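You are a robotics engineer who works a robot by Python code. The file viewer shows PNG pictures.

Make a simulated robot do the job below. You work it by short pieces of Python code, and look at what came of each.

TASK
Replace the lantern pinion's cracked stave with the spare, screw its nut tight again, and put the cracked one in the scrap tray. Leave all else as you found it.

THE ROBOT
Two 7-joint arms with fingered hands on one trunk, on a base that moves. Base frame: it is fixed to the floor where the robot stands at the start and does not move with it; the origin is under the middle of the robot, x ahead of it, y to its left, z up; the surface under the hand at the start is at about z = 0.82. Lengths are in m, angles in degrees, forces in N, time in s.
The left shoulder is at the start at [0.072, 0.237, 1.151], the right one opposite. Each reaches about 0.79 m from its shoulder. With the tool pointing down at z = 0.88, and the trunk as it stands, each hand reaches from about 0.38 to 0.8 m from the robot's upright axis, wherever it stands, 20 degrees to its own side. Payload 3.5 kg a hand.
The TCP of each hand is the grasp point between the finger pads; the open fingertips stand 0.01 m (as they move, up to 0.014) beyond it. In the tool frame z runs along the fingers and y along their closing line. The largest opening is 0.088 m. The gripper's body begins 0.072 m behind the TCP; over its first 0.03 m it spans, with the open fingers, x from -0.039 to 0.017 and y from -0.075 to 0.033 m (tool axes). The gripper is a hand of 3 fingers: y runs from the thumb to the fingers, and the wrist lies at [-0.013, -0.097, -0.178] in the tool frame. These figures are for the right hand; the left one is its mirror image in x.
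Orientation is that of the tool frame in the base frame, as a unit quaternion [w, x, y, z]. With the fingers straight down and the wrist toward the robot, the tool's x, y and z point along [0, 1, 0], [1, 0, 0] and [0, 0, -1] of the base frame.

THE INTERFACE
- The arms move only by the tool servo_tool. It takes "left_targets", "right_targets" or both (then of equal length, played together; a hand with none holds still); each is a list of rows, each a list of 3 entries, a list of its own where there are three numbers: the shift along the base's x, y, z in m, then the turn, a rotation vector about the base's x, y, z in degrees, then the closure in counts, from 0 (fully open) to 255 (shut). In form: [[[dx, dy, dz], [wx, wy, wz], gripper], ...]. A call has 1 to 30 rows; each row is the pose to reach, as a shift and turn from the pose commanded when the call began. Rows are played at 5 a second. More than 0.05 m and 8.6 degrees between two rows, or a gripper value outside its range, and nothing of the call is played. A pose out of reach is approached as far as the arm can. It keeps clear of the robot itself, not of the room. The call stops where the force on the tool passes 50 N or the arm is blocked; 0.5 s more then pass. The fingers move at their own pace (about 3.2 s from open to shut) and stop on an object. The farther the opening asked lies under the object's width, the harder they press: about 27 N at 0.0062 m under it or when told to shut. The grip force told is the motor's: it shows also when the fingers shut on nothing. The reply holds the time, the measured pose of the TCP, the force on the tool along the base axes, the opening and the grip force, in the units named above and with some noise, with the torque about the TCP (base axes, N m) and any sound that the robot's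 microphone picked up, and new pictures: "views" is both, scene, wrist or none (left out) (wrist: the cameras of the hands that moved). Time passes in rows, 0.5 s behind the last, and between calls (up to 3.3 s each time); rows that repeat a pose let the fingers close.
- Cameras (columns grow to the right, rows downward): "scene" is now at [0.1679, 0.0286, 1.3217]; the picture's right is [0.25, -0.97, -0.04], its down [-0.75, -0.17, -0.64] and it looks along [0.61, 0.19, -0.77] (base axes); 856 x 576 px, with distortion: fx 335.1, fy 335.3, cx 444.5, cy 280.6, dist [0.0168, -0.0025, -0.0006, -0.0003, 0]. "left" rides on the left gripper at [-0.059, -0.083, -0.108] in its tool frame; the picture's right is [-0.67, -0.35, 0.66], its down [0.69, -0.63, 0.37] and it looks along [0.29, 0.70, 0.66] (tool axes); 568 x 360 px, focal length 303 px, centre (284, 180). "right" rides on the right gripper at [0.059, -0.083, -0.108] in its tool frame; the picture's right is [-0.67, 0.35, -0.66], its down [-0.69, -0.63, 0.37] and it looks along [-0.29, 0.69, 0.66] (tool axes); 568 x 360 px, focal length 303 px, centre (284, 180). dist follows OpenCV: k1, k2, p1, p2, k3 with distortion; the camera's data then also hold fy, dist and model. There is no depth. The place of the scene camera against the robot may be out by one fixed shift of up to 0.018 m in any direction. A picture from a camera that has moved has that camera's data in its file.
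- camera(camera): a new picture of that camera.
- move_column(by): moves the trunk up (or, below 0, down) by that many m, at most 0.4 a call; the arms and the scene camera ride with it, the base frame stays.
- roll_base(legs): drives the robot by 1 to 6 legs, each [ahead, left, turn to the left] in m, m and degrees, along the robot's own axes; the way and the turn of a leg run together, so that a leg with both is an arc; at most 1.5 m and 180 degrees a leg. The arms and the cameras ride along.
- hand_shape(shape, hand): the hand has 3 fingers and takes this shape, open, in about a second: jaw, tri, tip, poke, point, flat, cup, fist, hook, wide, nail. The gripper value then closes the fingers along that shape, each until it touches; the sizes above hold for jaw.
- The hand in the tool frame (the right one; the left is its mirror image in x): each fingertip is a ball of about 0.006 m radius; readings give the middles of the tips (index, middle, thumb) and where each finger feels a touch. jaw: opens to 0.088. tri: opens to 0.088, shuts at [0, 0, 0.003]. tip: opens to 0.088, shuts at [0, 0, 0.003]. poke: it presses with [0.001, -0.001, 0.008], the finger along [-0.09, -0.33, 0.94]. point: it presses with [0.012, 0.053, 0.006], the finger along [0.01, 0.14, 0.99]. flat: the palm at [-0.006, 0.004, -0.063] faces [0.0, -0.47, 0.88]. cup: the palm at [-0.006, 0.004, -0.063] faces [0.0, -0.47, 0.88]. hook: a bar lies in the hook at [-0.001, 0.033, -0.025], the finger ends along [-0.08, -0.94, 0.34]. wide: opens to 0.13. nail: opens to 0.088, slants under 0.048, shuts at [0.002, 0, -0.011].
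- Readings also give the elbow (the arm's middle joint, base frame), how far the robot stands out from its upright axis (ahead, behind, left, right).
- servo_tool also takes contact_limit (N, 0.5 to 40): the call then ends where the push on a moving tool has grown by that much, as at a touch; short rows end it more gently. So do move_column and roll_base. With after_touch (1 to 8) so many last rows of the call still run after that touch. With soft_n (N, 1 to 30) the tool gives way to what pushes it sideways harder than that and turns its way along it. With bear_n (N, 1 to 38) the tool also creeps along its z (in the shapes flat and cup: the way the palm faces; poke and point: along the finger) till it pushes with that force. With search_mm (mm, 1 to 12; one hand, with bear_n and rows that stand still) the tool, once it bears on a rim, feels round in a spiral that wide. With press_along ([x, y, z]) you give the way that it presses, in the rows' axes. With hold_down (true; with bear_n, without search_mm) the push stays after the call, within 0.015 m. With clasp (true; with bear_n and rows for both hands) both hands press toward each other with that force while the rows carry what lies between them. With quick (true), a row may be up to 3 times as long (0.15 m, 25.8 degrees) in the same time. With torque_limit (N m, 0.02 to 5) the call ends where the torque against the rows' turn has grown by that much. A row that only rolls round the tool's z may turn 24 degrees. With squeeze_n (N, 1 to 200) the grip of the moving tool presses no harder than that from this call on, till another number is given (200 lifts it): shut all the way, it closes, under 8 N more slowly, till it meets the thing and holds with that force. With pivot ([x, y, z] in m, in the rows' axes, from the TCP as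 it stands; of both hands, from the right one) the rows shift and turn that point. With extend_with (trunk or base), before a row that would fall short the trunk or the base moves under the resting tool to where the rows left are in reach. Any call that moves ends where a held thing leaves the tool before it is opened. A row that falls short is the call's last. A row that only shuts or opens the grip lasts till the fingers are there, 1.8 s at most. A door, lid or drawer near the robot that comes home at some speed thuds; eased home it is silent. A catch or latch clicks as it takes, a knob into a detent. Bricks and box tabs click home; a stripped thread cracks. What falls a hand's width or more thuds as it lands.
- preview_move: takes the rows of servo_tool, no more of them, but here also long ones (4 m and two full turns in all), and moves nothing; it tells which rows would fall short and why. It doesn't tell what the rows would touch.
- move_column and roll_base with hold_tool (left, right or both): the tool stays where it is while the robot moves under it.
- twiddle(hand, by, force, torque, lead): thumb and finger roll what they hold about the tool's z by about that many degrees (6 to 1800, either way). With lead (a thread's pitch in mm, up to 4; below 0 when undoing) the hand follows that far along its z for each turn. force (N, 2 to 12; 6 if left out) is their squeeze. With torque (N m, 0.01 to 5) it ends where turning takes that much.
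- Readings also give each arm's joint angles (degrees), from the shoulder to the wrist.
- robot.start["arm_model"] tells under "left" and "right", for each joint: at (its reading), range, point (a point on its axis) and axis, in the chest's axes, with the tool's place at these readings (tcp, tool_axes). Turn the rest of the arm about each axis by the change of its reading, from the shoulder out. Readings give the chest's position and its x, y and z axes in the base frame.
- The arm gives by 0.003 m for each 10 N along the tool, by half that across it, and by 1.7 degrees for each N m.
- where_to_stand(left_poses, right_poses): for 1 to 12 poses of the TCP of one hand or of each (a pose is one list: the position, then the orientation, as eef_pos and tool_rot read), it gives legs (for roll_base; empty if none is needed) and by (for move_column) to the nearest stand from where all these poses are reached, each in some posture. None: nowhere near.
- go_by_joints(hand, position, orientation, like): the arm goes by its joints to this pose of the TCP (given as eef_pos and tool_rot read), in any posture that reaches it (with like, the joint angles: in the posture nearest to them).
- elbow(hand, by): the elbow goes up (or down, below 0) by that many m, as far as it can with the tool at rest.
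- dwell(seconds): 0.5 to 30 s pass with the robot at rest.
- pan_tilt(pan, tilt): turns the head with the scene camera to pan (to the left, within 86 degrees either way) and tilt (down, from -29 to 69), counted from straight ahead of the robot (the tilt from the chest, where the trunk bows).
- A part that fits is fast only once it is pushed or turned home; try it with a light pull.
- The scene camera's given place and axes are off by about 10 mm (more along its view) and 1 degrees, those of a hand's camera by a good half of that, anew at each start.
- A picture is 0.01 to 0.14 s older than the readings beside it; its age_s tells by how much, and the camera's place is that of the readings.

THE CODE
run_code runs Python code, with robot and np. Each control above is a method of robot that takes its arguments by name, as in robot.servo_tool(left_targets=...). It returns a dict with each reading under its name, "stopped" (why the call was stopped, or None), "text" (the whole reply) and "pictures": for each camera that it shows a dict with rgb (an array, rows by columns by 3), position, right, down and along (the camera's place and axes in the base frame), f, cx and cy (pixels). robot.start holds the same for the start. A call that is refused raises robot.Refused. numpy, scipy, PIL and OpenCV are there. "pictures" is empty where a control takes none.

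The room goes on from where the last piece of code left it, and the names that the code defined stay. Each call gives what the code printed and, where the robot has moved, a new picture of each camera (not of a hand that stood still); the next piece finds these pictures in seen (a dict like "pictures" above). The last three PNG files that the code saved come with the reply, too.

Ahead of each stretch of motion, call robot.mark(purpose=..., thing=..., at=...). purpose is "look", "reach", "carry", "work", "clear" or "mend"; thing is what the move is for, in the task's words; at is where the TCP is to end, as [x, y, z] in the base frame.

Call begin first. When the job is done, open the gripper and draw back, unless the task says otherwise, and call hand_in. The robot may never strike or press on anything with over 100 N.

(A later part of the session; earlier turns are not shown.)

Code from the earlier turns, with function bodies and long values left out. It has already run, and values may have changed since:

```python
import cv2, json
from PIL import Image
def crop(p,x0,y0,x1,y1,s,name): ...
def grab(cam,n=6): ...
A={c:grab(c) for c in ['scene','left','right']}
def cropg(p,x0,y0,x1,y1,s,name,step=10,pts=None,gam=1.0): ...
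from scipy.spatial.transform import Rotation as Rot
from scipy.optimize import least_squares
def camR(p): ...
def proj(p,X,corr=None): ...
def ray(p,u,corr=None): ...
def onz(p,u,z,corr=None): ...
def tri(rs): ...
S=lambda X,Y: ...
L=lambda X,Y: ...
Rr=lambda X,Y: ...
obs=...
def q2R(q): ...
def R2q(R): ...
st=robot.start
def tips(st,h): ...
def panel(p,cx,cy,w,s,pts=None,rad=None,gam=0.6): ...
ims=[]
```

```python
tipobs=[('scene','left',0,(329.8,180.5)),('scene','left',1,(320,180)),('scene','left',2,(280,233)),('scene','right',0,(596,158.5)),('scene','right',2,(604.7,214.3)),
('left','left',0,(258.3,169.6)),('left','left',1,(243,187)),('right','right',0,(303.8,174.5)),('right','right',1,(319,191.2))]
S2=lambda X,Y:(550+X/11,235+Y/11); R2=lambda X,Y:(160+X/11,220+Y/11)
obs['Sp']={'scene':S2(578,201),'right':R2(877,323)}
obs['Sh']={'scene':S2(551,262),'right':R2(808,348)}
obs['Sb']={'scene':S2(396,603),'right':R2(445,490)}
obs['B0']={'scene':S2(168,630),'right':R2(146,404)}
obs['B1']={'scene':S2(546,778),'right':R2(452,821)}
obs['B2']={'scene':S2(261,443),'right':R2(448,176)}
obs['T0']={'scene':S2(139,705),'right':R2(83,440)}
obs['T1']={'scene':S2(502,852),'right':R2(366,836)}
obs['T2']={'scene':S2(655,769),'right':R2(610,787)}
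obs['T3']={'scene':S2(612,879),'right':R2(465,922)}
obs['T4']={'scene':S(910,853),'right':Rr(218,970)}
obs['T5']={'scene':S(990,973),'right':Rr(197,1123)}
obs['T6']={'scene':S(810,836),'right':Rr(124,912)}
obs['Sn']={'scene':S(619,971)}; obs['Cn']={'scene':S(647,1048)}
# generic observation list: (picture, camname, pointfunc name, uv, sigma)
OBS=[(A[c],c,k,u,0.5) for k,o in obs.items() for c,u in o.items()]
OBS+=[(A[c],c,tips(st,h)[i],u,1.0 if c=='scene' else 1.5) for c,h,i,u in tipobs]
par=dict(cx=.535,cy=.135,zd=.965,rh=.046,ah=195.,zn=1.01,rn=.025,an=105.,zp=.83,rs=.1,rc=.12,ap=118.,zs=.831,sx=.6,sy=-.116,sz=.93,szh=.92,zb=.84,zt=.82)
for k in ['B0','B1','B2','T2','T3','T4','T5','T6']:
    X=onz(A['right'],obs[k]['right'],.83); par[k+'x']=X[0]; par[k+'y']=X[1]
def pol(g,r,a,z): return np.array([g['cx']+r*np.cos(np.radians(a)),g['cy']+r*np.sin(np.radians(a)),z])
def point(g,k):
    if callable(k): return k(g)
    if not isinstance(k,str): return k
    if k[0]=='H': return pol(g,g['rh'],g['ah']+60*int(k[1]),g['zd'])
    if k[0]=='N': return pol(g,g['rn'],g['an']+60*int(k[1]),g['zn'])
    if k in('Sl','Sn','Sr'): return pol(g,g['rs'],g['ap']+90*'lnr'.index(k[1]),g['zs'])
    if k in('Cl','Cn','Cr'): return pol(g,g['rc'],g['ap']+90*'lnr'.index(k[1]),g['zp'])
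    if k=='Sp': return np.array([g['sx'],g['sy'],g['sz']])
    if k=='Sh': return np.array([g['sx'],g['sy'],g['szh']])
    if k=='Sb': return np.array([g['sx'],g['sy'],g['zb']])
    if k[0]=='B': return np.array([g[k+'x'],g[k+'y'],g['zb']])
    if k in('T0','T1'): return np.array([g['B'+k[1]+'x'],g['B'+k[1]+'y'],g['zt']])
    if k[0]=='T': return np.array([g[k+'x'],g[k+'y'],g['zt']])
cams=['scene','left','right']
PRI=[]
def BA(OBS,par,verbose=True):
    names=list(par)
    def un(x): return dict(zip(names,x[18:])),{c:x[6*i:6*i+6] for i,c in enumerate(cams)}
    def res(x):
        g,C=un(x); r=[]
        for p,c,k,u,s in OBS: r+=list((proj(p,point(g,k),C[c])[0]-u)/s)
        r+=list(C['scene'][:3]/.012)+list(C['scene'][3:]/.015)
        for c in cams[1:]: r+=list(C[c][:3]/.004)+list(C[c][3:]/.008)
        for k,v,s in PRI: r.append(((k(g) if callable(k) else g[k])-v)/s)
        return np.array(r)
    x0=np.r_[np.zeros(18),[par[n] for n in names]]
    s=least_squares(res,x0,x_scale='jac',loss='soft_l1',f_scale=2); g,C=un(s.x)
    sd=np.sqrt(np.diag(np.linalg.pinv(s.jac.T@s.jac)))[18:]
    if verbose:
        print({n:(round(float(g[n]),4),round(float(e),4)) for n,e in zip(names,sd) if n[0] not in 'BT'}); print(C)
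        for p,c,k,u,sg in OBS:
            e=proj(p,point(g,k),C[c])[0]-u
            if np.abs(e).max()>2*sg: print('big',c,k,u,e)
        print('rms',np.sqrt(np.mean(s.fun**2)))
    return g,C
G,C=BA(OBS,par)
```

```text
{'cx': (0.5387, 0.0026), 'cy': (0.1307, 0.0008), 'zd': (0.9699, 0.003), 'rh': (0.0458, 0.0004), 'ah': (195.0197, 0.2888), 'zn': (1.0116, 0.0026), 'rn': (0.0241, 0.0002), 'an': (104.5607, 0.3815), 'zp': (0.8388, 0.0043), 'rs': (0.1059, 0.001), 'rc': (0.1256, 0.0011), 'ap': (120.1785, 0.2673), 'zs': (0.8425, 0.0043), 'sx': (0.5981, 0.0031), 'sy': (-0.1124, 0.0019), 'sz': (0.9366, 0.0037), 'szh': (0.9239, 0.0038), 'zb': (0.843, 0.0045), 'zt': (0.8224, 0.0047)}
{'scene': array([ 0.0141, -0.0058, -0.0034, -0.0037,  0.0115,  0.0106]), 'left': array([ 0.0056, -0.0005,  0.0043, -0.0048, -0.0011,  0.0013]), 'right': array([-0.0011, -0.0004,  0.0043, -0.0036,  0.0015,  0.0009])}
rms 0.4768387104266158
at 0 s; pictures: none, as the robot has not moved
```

```python
def vertz(p,c,u,xy):
    o,d=ray(p,u,C[c]); t=((np.array(xy)-o[:2])@d[:2])/(d[:2]@d[:2]); X=o+t*d; return X[2],np.linalg.norm(X[:2]-xy)
print('nut bottom',vertz(A['left'],'left',L(421,400),point(G,'N1')[:2]),vertz(A['left'],'left',L(266,437),point(G,'N0')[:2]),vertz(A['left'],'left',L(517,260),point(G,'N2')[:2]))
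for u in [L(290,511),L(408,515),L(525,440),L(568,333)]:
    X=onz(A['left'],u,G['zd'],C['left']); d=X[:2]-[G['cx'],G['cy']]; print('hub',X,np.hypot(*d),np.degrees(np.arctan2(d[1],d[0]))%360)
for u in [L(300,738),L(700,630),L(880,340),L(600,58),L(48,500)]:
    X=onz(A['left'],u,G['zd'],C['left']); d=X[:2]-[G['cx'],G['cy']]; print('disc',np.hypot(*d))
def circ(c,r,z,n=60): 
    a=np.linspace(0,2*np.pi,n,endpoint=False); return np.c_[c[0]+r*np.cos(a),c[1]+r*np.sin(a),np.full(n,z)]
ax=np.array([G['cx'],G['cy']])
M=np.vstack([circ(ax,.066,G['zd']),circ(ax,.066,G['zd']-.015),circ(ax,.066,G['zd']-.096),circ(ax,.066,G['zd']-.112),circ(point(G,'H0'),.01,G['zd']-.096,20),circ(point(G,'H5'),.01,G['zd']-.096,20)]+[circ(point(G,'H%d'%i),.0065,G['zd'],16) for i in range(6)])
cropg(A['left'],355,5,568,260,5,'b.png',gam=0.5,pts=proj(A['left'],M,C['left']),step=0)
cropg(A['scene'],375,200,520,360,7,'a.png',gam=0.5,pts=proj(A['scene'],M,C['scene']),step=0)
for n,u,z in [('tray',(572,331),.865),('tray',(716,389),.865),('tray',(706,499),.865),('tray',(537,413),.865),('card bl',(387,217),.822),('card br',(561,281),.822),('tab',(181,265),.822),('tab',(349,147),.822),('tab',(772,267),.822),('tab',(690,575),.822)]:
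    print(n,onz(A['scene'],u,z,C['scene']))
print('card tr',tri([ray(A['scene'],(607,105),C['scene']),ray(A['right'],(375,111),C['right'])]))
print('card bl',tri([ray(A['scene'],(387,217),C['scene']),ray(A['left'],(296,173),C['left'])]))
print('card mid',tri([ray(A['scene'],(513,188.5),C['scene']),ray(A['right'],(199,86.5),C['right'])]))
```

```text
nut bottom (np.float64(0.9931036678494989), np.float64(0.00010405036358951732)) (np.float64(0.9926346007672162), np.float64(0.00046625583850987357)) (np.float64(0.9940950806630048), np.float64(0.00012844908654469596))
hub [0.5364 0.1562 0.9699] 0.025559766728098097 95.21429839923417
hub [0.5185 0.146  0.9699] 0.025422791831993936 142.89058405432232
hub [0.5137 0.1271 0.9699] 0.025325335912095993 188.14187346154455
hub [0.5234 0.11   0.9699] 0.025742464277723465 233.4710946296201
disc 0.0654251227986443
disc 0.06980020437590372
disc 0.06551252488105372
disc 0.0662360896198103
disc 0.06602455474307041
tray [ 0.4896 -0.0868  0.865 ]
tray [ 0.4434 -0.276   0.865 ]
tray [ 0.302  -0.2371  0.865 ]
tray [ 0.3488 -0.0464  0.865 ]
card bl [0.7322 0.3304 0.822 ]
card br [ 0.628  -0.0724  0.822 ]
tab [0.4859 0.6989 0.822 ]
tab [1.0102 0.5631 0.822 ]
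tab [ 0.7561 -0.4546  0.822 ]
tab [ 0.2325 -0.2293  0.822 ]
card tr (array([ 0.571 , -0.0449,  1.1669]), [np.float64(0.0008649524410945165), np.float64(0.0008649524410945333)])
card bl (array([0.7452, 0.3374, 0.8111]), [np.float64(0.0006661650339608409), np.float64(0.0006661650339609467)])
card mid (array([0.7258, 0.0486, 0.9471]), [np.float64(0.0002543838623859534), np.float64(0.00025438386238595866)])
at 0 s; pictures: b.png, a.png
```

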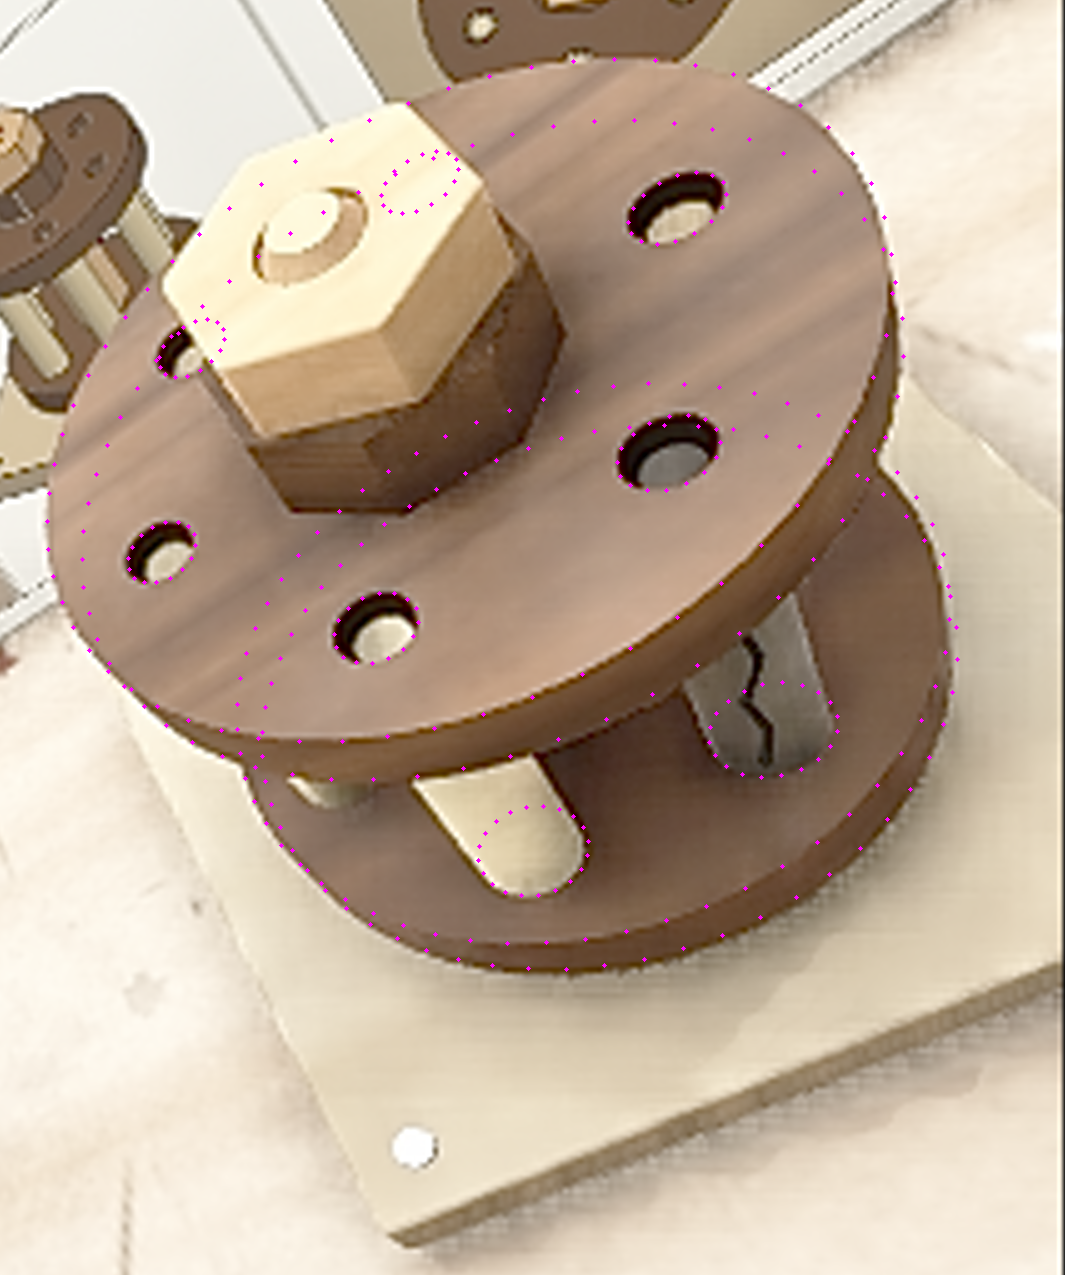

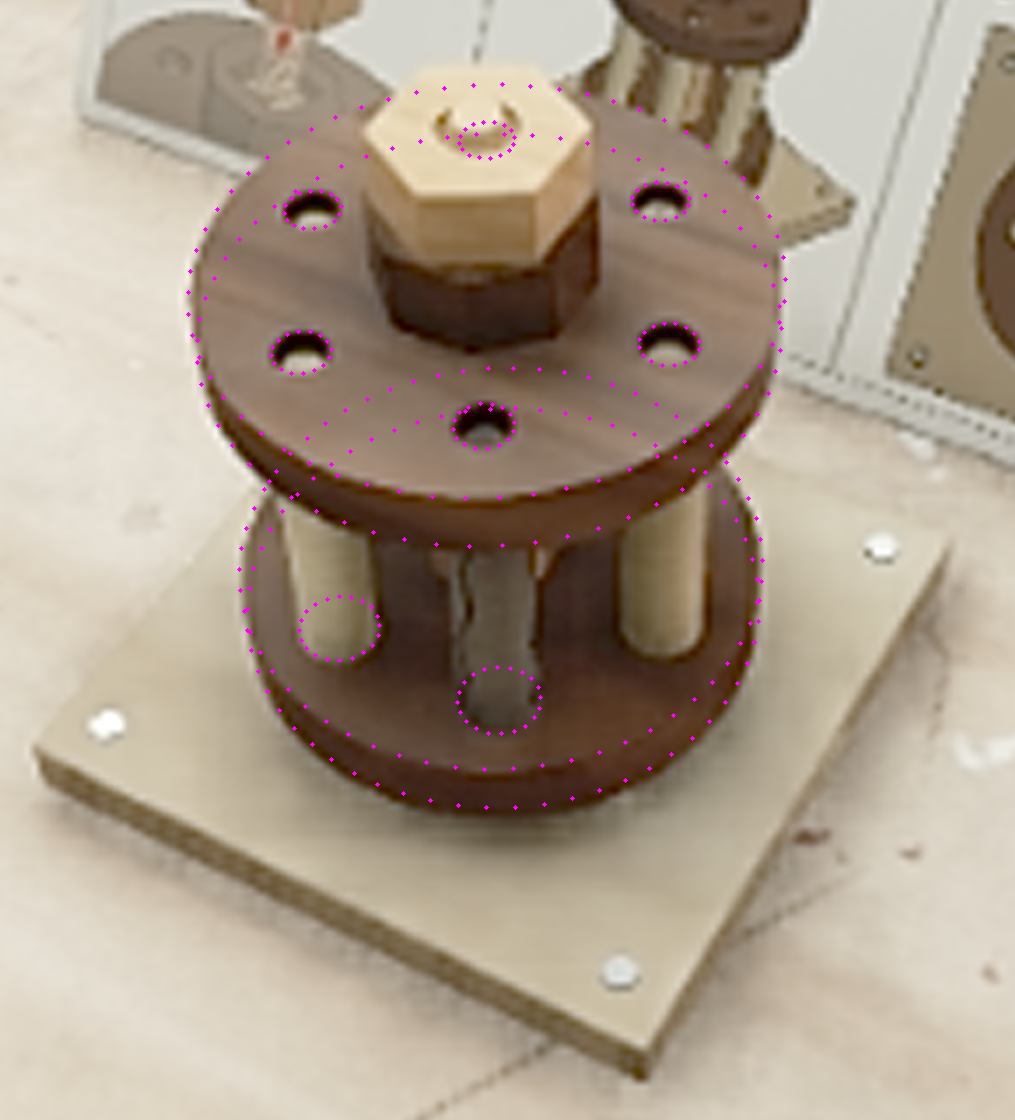

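```python
R0=Rot.from_matrix(np.array([[0,1,0],[1,0,0],[0,0,-1]]).T)
def Ryaw(psi): return Rot.from_euler('z',psi,degrees=True)*R0
def rowto(st,h,pos,R,g): 
    return [list(map(float,np.array(pos)-np.array(st[h+'_eef_pos']))),list(map(float,(R*q2R(st[h+'_tool_rot']).inv()).as_rotvec(degrees=True))),g]
for h,seq in [('left',[-15,-30,-45,-60,-75,-90,-105,-120,-135,-150,-165]),('left',[0,15,30,45,60,75,90,105]),('right',[15,30,45,60,75,90,105,120,135,150]),('right',[0,-15,-30,-45,-60,-75])]:
    rows=[rowto(st,h,[ax[0],ax[1],1.005],Ryaw(a),0) for a in seq]
    try:
        r=robot.preview_move(**{h+'_targets':rows}); print(h,seq,r['text'])
    except Exception as e: print(e)
cropg(A['left'],200,0,380,180,6,'a.png',step=0)
cropg(A['right'],0,0,100,80,10,'b.png',step=0)
```

```text
left [-15, -30, -45, -60, -75, -90, -105, -120, -135, -150, -165] left hand would fall short: row 10, 11 (row 10: joint 5 at its end (1 is at the shoulder); short by 0.001 m and 14.0 degrees; another posture of the arm reaches the last pose; with extend_with the robot looks for a place from which the rows are in reach)
left fingertips at the last pose, as now bent (base frame): [[0.489, 0.122, 1.005], [0.491, 0.108, 1.004], [0.586, 0.143, 1.006]]
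left [0, 15, 30, 45, 60, 75, 90, 105] left hand would fall short: row 8 (row 8: joint 5, 7 at its end (1 is at the shoulder); short by 0.002 m and 8.0 degrees; another posture of the arm reaches the last pose; with extend_with the robot looks for a place from which the rows are in reach)
left fingertips at the last pose, as now bent (base frame): [[0.529, 0.179, 1.005], [0.516, 0.176, 1.004], [0.55, 0.082, 1.006]]
right [15, 30, 45, 60, 75, 90, 105, 120, 135, 150] right hand would fall short: row 4, 5, 6, 7, 8, 9, 10 (row 4: joint 7 at its end (1 is at the shoulder); short by 0.0 m and 5.0 degrees; no clear posture reaches the last pose from here; it does with the base 0.071 m ahead and 0.071 to the left; it does with the tool turned by [8.0, -29.0, 0.0] degrees about the base axes; with extend_with the robot looks for a place from which the rows are in reach)
right fingertips at the last pose, as now bent (base frame): [[0.493, 0.151, 1.004], [0.499, 0.164, 1.003], [0.581, 0.106, 1.005]]
right [0, -15, -30, -45, -60, -75] right hand would fall short: row 4, 5, 6 (row 4: the arm would meet the robot's body; short by 0.0 m and 10.0 degrees; no clear posture reaches the last pose from here; it does with the base 0.071 m ahead and 0.071 to the left; it does with the tool turned by [26.0, -15.0, 0.0] degrees about the base axes; with extend_with the robot looks for a place from which the rows are in reach)
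right fingertips at the last pose, as now bent (base frame): [[0.556, 0.085, 1.004], [0.542, 0.08, 1.003], [0.525, 0.179, 1.005]]
at 0 s; pictures: scene, a.png, b.png
```

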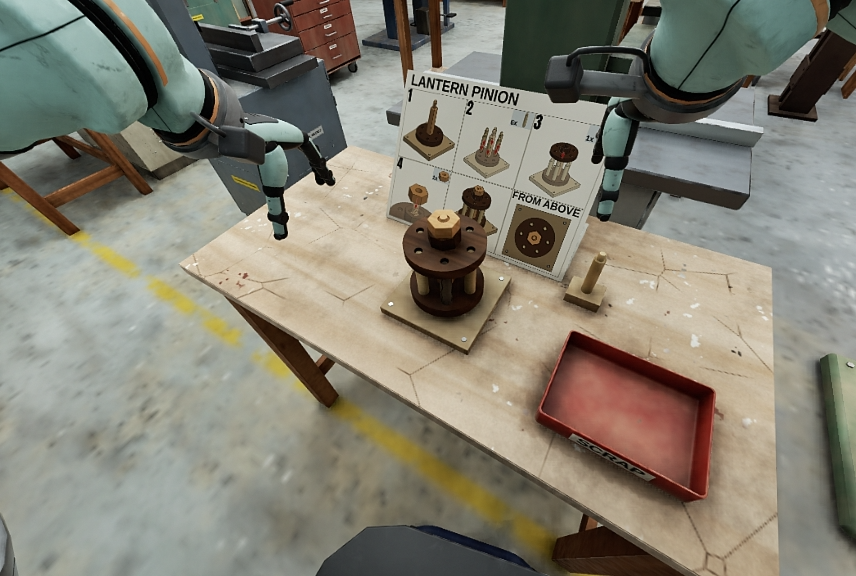

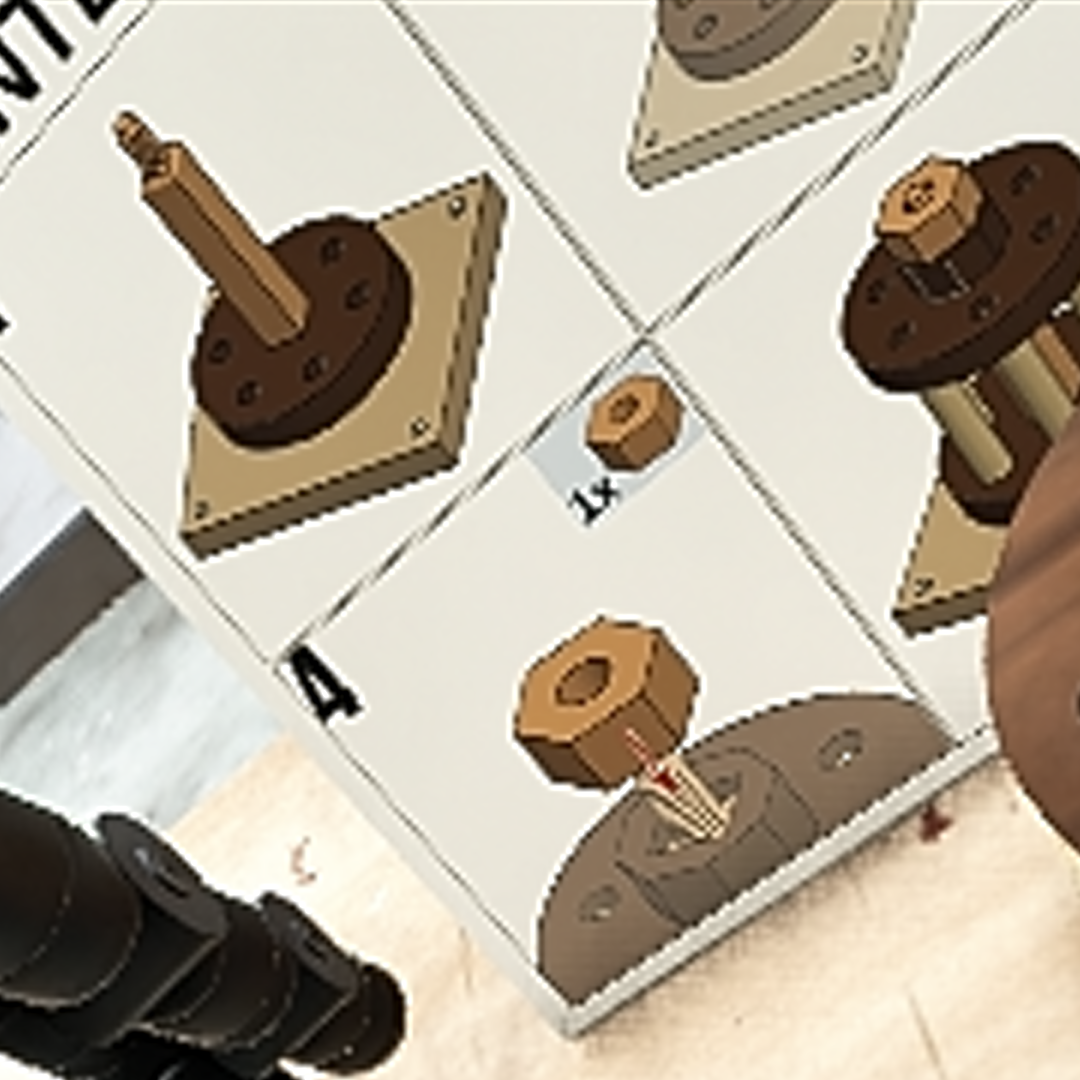

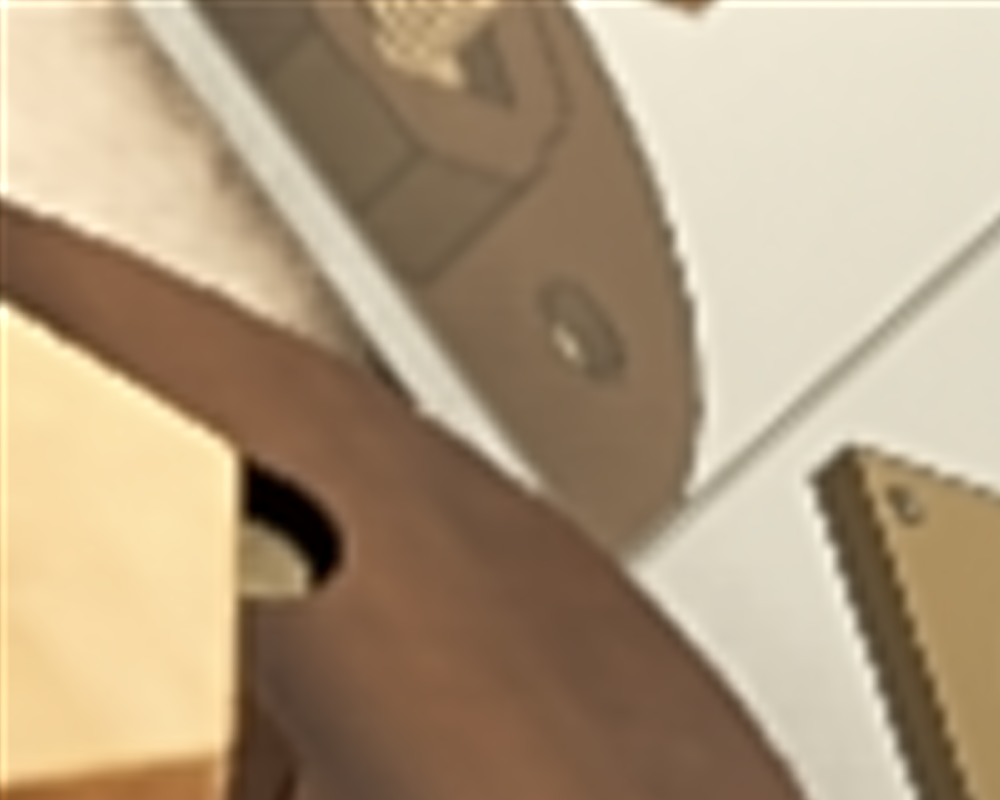

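```python
CUR=dict(robot.start)
CMD={h:[np.array(CUR[h+'_eef_pos']),q2R(CUR[h+'_tool_rot']),0] for h in('left','right')}
def yaw(st,h):
    R=q2R(st[h+'_tool_rot']); y=R.apply([0,1,0]); z=R.apply([0,0,1]); return round(float(np.degrees(np.arctan2(y[1],y[0]))),2),np.round(np.degrees(z[:2]),2)
def show(r,h):
    print('t',r['clock'],'stop',r['stopped'],'pos',r[h+'_eef_pos'],'yaw',yaw(r,h),'F',r[h+'_force'],'M',r[h+'_moment'],'w',r[h+'_grip_width'],'gf',r[h+'_grip_force'])
    for l in r['text'].split('\n'):
        k=l.split(':')[0]
        if k not in robot.start: print('   ',l)
def mkrows(h,poses):
    p0,Rc,_=CMD[h]
    return [[[float(v) for v in np.array(p)-p0],[float(v) for v in (R*Rc.inv()).as_rotvec(degrees=True)],int(round(g))] for p,R,g in poses]
def play(left=None,right=None,quiet=False,**kw):
    global CUR
    d={h:p for h,p in(('left',left),('right',right)) if p is not None}
    r=robot.servo_tool(**{h+'_targets':mkrows(h,p) for h,p in d.items()},**kw); CUR=r
    for h,p in d.items():
        if r['stopped'] or 'bear_n' in kw or 'soft_n' in kw: CMD[h]=[np.array(r[h+'_eef_pos']),q2R(r[h+'_tool_rot']),p[-1][2]]
        else: CMD[h]=[np.array(p[-1][0],float),p[-1][1],p[-1][2]]
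        if not quiet: show(r,h)
    return r
def prev(left=None,right=None):
    d={h:p for h,p in(('left',left),('right',right)) if p is not None}
    print(robot.preview_move(**{h+'_targets':mkrows(h,p) for h,p in d.items()})['text'])
def ease(n,a=0.25):
    t=(np.arange(n)+.5)/n; v=np.minimum(1,np.minimum(t,1-t)/a); return np.cumsum(v)/v.sum()
def curve(start,vias,R1,g1,n,a=0.25,rfrac=1.0,gfrac=0.7):
    p0,Rs,g0=start; P=np.array([p0]+[np.array(v,float) for v in vias])
    for _ in range(4):
        if len(P)<3: break
        Q=[P[0]]
        for i in range(len(P)-1): Q+=[.75*P[i]+.25*P[i+1],.25*P[i]+.75*P[i+1]]
        P=np.array(Q+[P[-1]])
    s=np.r_[0,np.cumsum(np.linalg.norm(np.diff(P,axis=0),axis=1))+1e-9]; s/=s[-1]
    rv=(R1*Rs.inv()).as_rotvec()
    return [(np.array([np.interp(e,s,P[:,k]) for k in range(3)]),Rot.from_rotvec(rv*min(1,e/rfrac))*Rs,g0+(g1-g0)*min(1,e/gfrac)) for e in ease(n,a)]
tgt=[ax[0],ax[1],1.045]
pp=curve(CMD['left'],[[ax[0]-.01,ax[1]+.012,1.085],tgt],Ryaw(-105.5),60,16,a=0.2)
prev(left=pp)
robot.mark(purpose='reach',thing='nut',at=[float(ax[0]),float(ax[1]),1.006])
r=play(left=pp)
```

```text
every row is in reach
left fingertips at the last pose, as now bent (base frame): [[0.519, 0.084, 1.045], [0.533, 0.079, 1.044], [0.551, 0.178, 1.046]]
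t 4.3 stop None pos [0.5372, 0.1294, 1.0466] yaw (-105.4, array([-0.14, -0.21])) F [-0.7, 0.5, -0.1] M [0.02, 0.04, -0.04] w 0.0681 gf 0.0
    left joints allow a turn about the tool's z of: [20.0, -200.0]
at 4 s; pictures: scene, left
```

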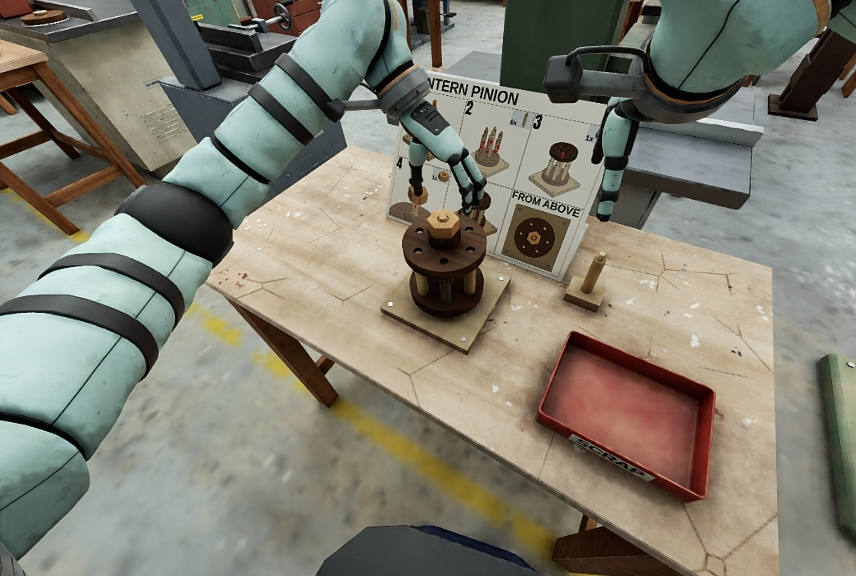

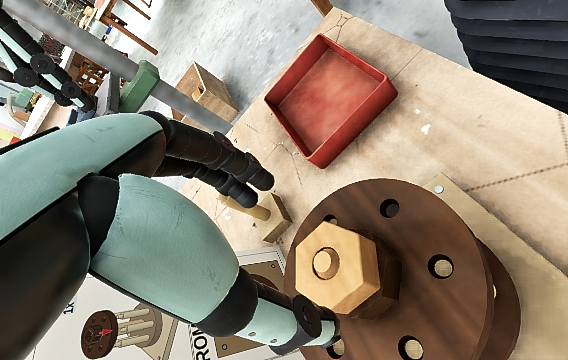

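```python
B=dict(seen); stB=robot.camera(camera='left'); print(stB['text'])
print({a:b for a,b in B['left'].items() if a!='rgb'});print({a:b for a,b in B['scene'].items() if a!='rgb'})
keys=['N%d'%i for i in range(6)]+['H%d'%i for i in range(6)]+['Sn','Cn']
u=proj(B['left'],np.array([point(G,k) for k in keys]),C['left']); print(dict(zip(keys,((u-[220,160])*5).round(0))))
sB=stB if 'left_eef_pos' in stB else CUR
ut=proj(B['left'],tips(sB,'left'),C['left'])
cropg(B['left'],220,160,500,360,5,'a.png',gam=0.7,pts=np.vstack([u,ut]),step=0)
cropg(B['scene'],395,160,505,260,10,'b.png',gam=0.6,pts=proj(B['scene'],np.vstack([tips(sB,'left')]+[point(G,k) for k in keys]),C['scene']),step=0)
```

```text
taken
{'position': array([0.5029, 0.2244, 1.1559]), 'right': array([-0.5534,  0.5132, -0.6561]), 'down': array([ 0.8282,  0.4231, -0.3676]), 'along': array([ 0.089 , -0.7467, -0.6591]), 'f': 303.3, 'cx': 284.0, 'cy': 180.0, 'age_s': 0.092}
{'position': array([0.169 , 0.0278, 1.3216]), 'right': array([ 0.2512, -0.9672, -0.0368]), 'down': array([-0.7517, -0.171 , -0.6369]), 'along': array([ 0.6098,  0.1876, -0.7701]), 'f': 335.1, 'cx': 444.5, 'cy': 280.6, 'fy': 335.3, 'dist': array([ 0.0168, -0.0025, -0.0006, -0.0003,  0.    ]), 'model': 'radial', 'age_s': 0.073}
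{'N0': array([697., 612.]), 'N1': array([678., 369.]), 'N2': array([508., 300.]), 'N3': array([366., 431.]), 'N4': array([362., 642.]), 'N5': array([519., 753.]), 'H0': array([835., 241.]), 'H1': array([537., 314.]), 'H2': array([414., 608.]), 'H3': array([562., 927.]), 'H4': array([933., 942.]), 'H5': array([1084.,  531.]), 'Sn': array([1085.,  145.]), 'Cn': array([1098.,   63.])}
at 4 s; pictures: a.png, b.png
```

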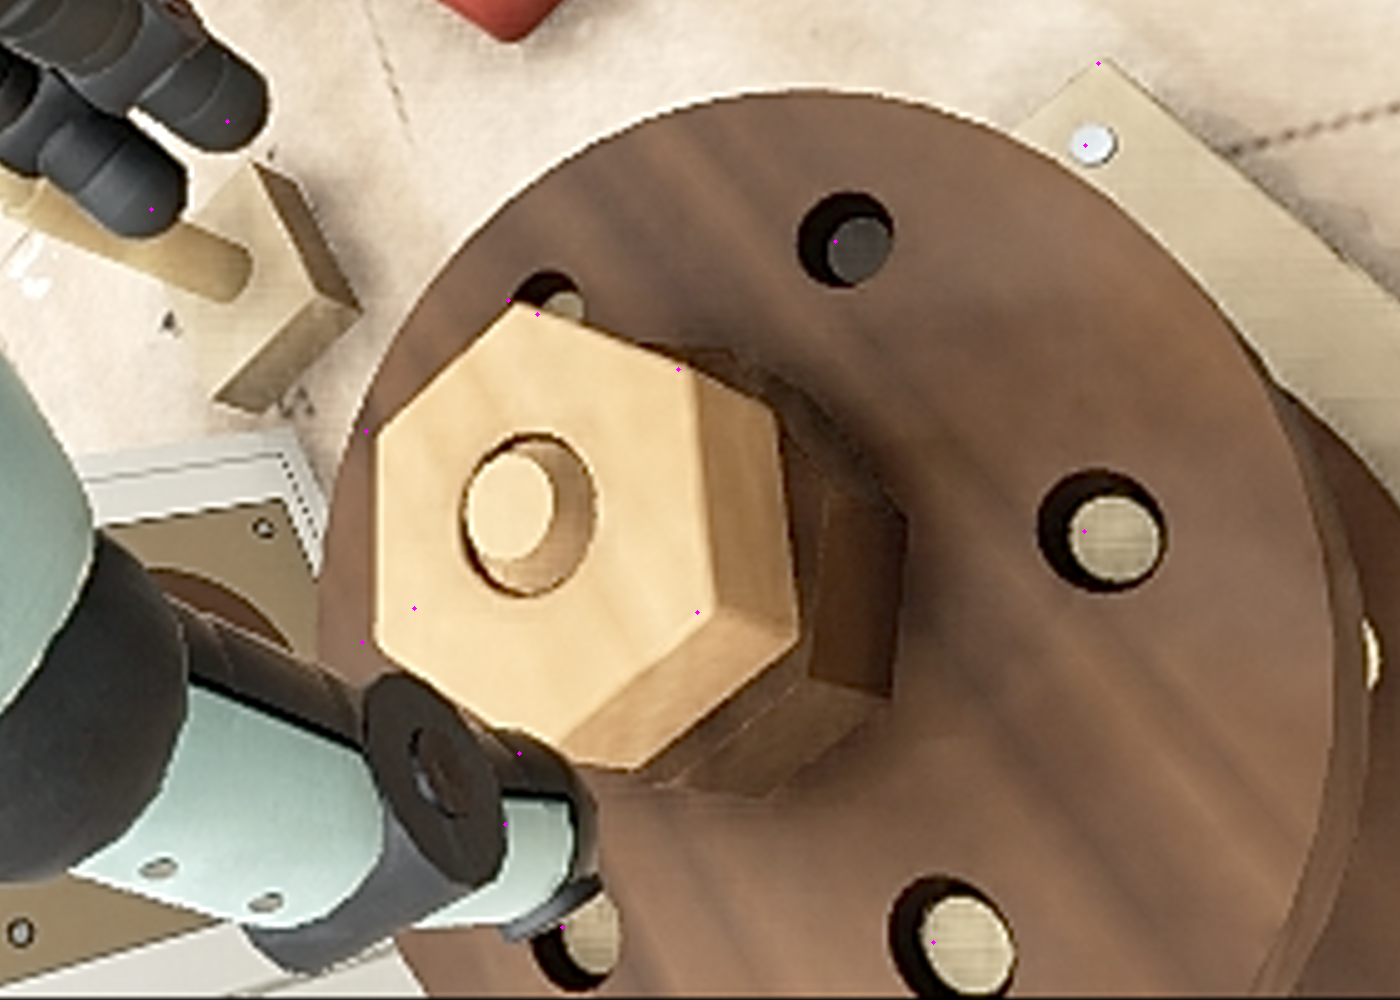

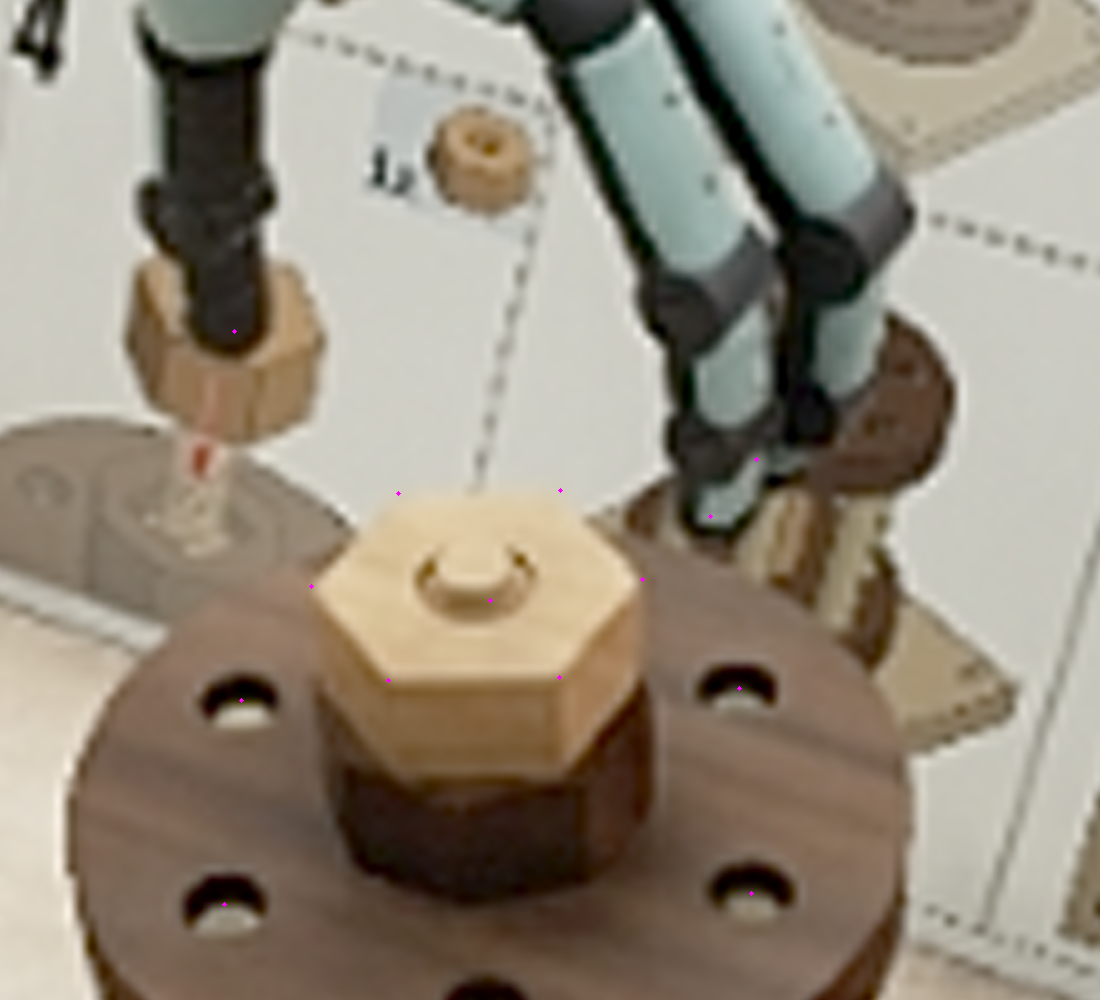

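```python
L2=lambda X,Y:(220+X/5,160+Y/5)
o2={'N0':(716,609),'N1':(693,368),'N2':(520,301),'N3':(377,431),'N4':(374,641),'H0':(845,239),'H5':(1102,531),'H4':(953,943),'Sn':(1093,144),'Cn':(1104,58),'B0':(322,291),'B1':(253,160),'B2':(213,400),'T0':(361,311),'T2':(170,323)}
OBS+=[(B['left'],'left',k,L2(*u),0.6) for k,u in o2.items()]
T=tips(CUR,'left')
OBS+=[(B['left'],'left',T[0],L2(220,104),2),(B['left'],'left',T[1],L2(138,190),2)]
S3=lambda X,Y:(395+X/10,160+Y/10)
OBS+=[(B['scene'],'scene',T[2],S3(228,315),1.),(B['scene'],'scene',T[0],S3(720,498),1.)]
G,C=BA(OBS,G)
print(CUR['left_fingertips'],CUR['left_joint angles'],CUR['robot x, y, heading'],CUR['right_eef_pos'])
G2,C2=BA([o for o in OBS if isinstance(o[2],str)],G)
```

```text
{'cx': (0.5386, 0.0004), 'cy': (0.1312, 0.0003), 'zd': (0.9683, 0.0009), 'rh': (0.0459, 0.0002), 'ah': (194.9266, 0.2279), 'zn': (1.0102, 0.0007), 'rn': (0.0241, 0.0001), 'an': (104.5593, 0.2949), 'zp': (0.8363, 0.0016), 'rs': (0.1061, 0.0005), 'rc': (0.1261, 0.0005), 'ap': (120.0652, 0.1966), 'zs': (0.8398, 0.0016), 'sx': (0.5977, 0.0012), 'sy': (-0.1127, 0.0012), 'sz': (0.9356, 0.0017), 'szh': (0.9227, 0.0018), 'zb': (0.8414, 0.0019), 'zt': (0.8212, 0.002)}
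{'scene': array([ 0.0136, -0.007 , -0.004 ,  0.0009,  0.0113,  0.011 ]), 'left': array([ 0.0048,  0.0003,  0.0056, -0.0053, -0.006 , -0.0017]), 'right': array([-0.0009, -0.0005,  0.0044, -0.0019,  0.0042,  0.0031])}
big left T2 (254.0, 224.6) [  9.7392 -23.1146]
rms 3.0417101366911794
[[-0.005, 0.0399, 0.0031], [0.0091, 0.0393, 0.0036], [0.0, -0.0395, 0.0033]] [76.6, 41.9, -32.0, 74.2, 145.2, -123.6, -14.0] [0.0012, 0.0036, 0.0] [0.5055, -0.0559, 1.1189]
{'cx': (0.5382, 0.0012), 'cy': (0.1312, 0.0007), 'zd': (0.9742, 0.004), 'rh': (0.0457, 0.0006), 'ah': (194.8176, 0.3629), 'zn': (1.0159, 0.0037), 'rn': (0.024, 0.0003), 'an': (104.4274, 0.4058), 'zp': (0.8433, 0.0052), 'rs': (0.1057, 0.0013), 'rc': (0.1255, 0.0015), 'ap': (119.9819, 0.3398), 'zs': (0.8468, 0.0052), 'sx': (0.5964, 0.0024), 'sy': (-0.1117, 0.0035), 'sz': (0.9418, 0.0044), 'szh': (0.929, 0.0046), 'zb': (0.8484, 0.0052), 'zt': (0.8282, 0.0054)}
{'scene': array([ 0.0129, -0.007 , -0.0072, -0.0062,  0.011 ,  0.0093]), 'left': array([ 0.0015, -0.0017,  0.0026, -0.0068, -0.0057, -0.0029]), 'right': array([ 0.0011, -0.0019,  0.0007, -0.002 ,  0.0013, -0.0004])}
big left T2 (254.0, 224.6) [  9.8218 -23.0973]
rms 3.2439273397639408
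at 4 s; pictures: none, as the robot has not moved
```

```python
OBS=[o for o in OBS if not(o[0] is B['left'] and isinstance(o[2],str) and o[2]=='T2')]
G,C=BA(OBS,G,False); ax=np.array([G['cx'],G['cy']]); print(ax,G['zn'],G['zt'])
def sync(h): CMD[h][0]=np.array(CUR[h+'_eef_pos'])
sync('left')
tgt=np.array([ax[0],ax[1],1.0055])
pp=curve(CMD['left'],[tgt],Ryaw(-105.5),85,5)
pp+=[(tgt,Ryaw(-105.5),165)]
r=play(left=pp,squeeze_n=25)
print(r['left_fingertips'])
```

```text
[0.5387 0.1313] 1.0101613298324508 0.821307121457154
t 6.9 stop None pos [0.5375, 0.1333, 1.0078] yaw (-105.4, array([-0.13, -0.1 ])) F [-0.3, 0.2, -0.5] M [0.03, 0.01, -0.02] w 0.034 gf 19.4
    left_touch: [[-0.0042, 0.0221, 0.0029], [0.009, 0.0208, 0.0037], [0.0006, -0.0199, 0.0018]]
    left joints allow a turn about the tool's z of: [30.0, -200.0]
[[-0.0035, 0.0232, 0.0027], [0.0097, 0.0248, 0.0029], [-0.0002, -0.0239, 0.0024]]
at 7 s; pictures: scene, left
```

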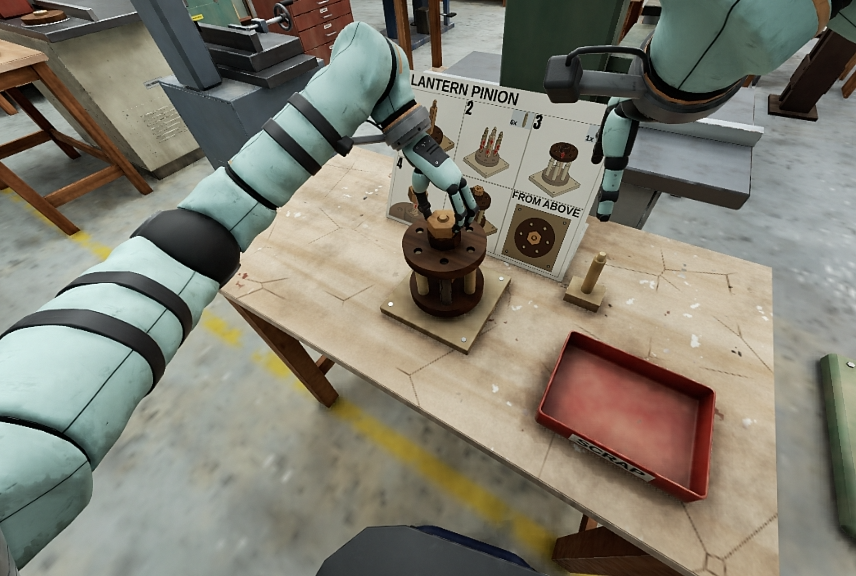

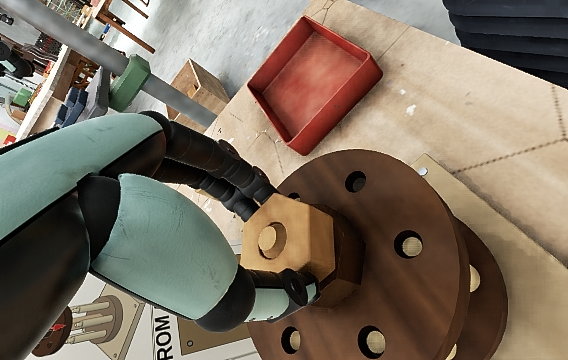

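```python
CAMT={}
for h in('left','right'):
    Rt=q2R(robot.start[h+'_tool_rot']); CAMT[h]=(Rt.inv().apply(A[h]['position']-np.array(robot.start[h+'_eef_pos'])),Rt.inv()*Rot.from_matrix(camR(A[h]).T))
def tcp_from(p,h):
    Rt=Rot.from_matrix(camR(p).T)*CAMT[h][1].inv(); return p['position']-Rt.apply(CAMT[h][0]),Rt
print(CAMT['left'][0],tcp_from(B['left'],'left')[0],tcp_from(seen['left'],'left')[0])
D=dict(seen)
u=proj(D['left'],np.array([point(G,k) for k in keys]),C['left']); print(dict(zip(keys,((u-[220,160])*5).round(0))))
cropg(D['left'],220,160,500,360,5,'a.png',gam=0.7,pts=np.vstack([u,proj(D['left'],tips(CUR,'left'),C['left'])]),step=0)
cropg(D['scene'],395,170,505,270,10,'b.png',gam=0.6,pts=proj(D['scene'],np.vstack([tips(CUR,'left')]+[point(G,k) for k in keys]),C['scene']),step=0)
print(CUR['text'])
```

```text
[-0.0583 -0.0838 -0.1088] [0.5366 0.128  1.0472] [0.5373 0.1322 1.0058]
{'N0': array([431., 494.]), 'N1': array([430., 216.]), 'N2': array([262., 154.]), 'N3': array([108., 312.]), 'N4': array([ 84., 550.]), 'N5': array([234., 670.]), 'H0': array([667., 104.]), 'H1': array([355., 204.]), 'H2': array([212., 534.]), 'H3': array([343., 888.]), 'H4': array([739., 896.]), 'H5': array([924., 414.]), 'Sn': array([1006.,   54.]), 'Cn': array([1021.,  -35.])}
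clock: 6.9
left_eef_pos: [0.5375, 0.1333, 1.0078]
left_tool_rot: [0.001, 0.991, -0.134, -0.001]
left_force: [-0.3, 0.2, -0.5]
left_moment: [0.03, 0.01, -0.02]
left_grip_width: 0.034
left_grip_force: 19.4
left_shape: jaw
left_fingertips: [[-0.0035, 0.0232, 0.0027], [0.0097, 0.0248, 0.0029], [-0.0002, -0.0239, 0.0024]]
left_touch: [[-0.0042, 0.0221, 0.0029], [0.009, 0.0208, 0.0037], [0.0006, -0.0199, 0.0018]]
left_joint angles: [71.6, 40.5, -31.1, 75.0, 140.2, -121.2, -18.2]
left_elbow: [0.3433, 0.3586, 1.0823]
right_eef_pos: [0.5054, -0.0557, 1.119]
right_tool_rot: [-0.001, 0.707, 0.707, -0.002]
right_force: [0.1, 0.8, 0.2]
right_moment: [-0.01, -0.01, 0.02]
right_grip_width: 0.0878
right_grip_force: 0.0
right_shape: jaw
right_fingertips: [[0.0051, 0.0491, 0.0015], [-0.0088, 0.0501, 0.0029], [0.0005, -0.0501, 0.0011]]
right_joint angles: [116.0, 53.2, -78.5, 107.9, -132.5, 99.8, -128.8]
right_elbow: [0.3257, -0.3431, 1.2932]
left joints allow a turn about the tool's z of: [30.0, -200.0]
trunk travel left (down, up): [-0.223, 0.231]
robot x, y, heading: [0.0012, 0.0036, 0.0]
stands out: [0.628, 0.23, 0.435, 0.402]
chest position: [0.0177, 0.0012, 1.1459]
chest axes: [[0.9893, 0.0, -0.1458], [0.0, 1.0, -0.0004], [0.1458, 0.0004, 0.9893]]
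head pan, tilt: [14.7, 42.3]
at 7 s; pictures: a.png, b.png
```

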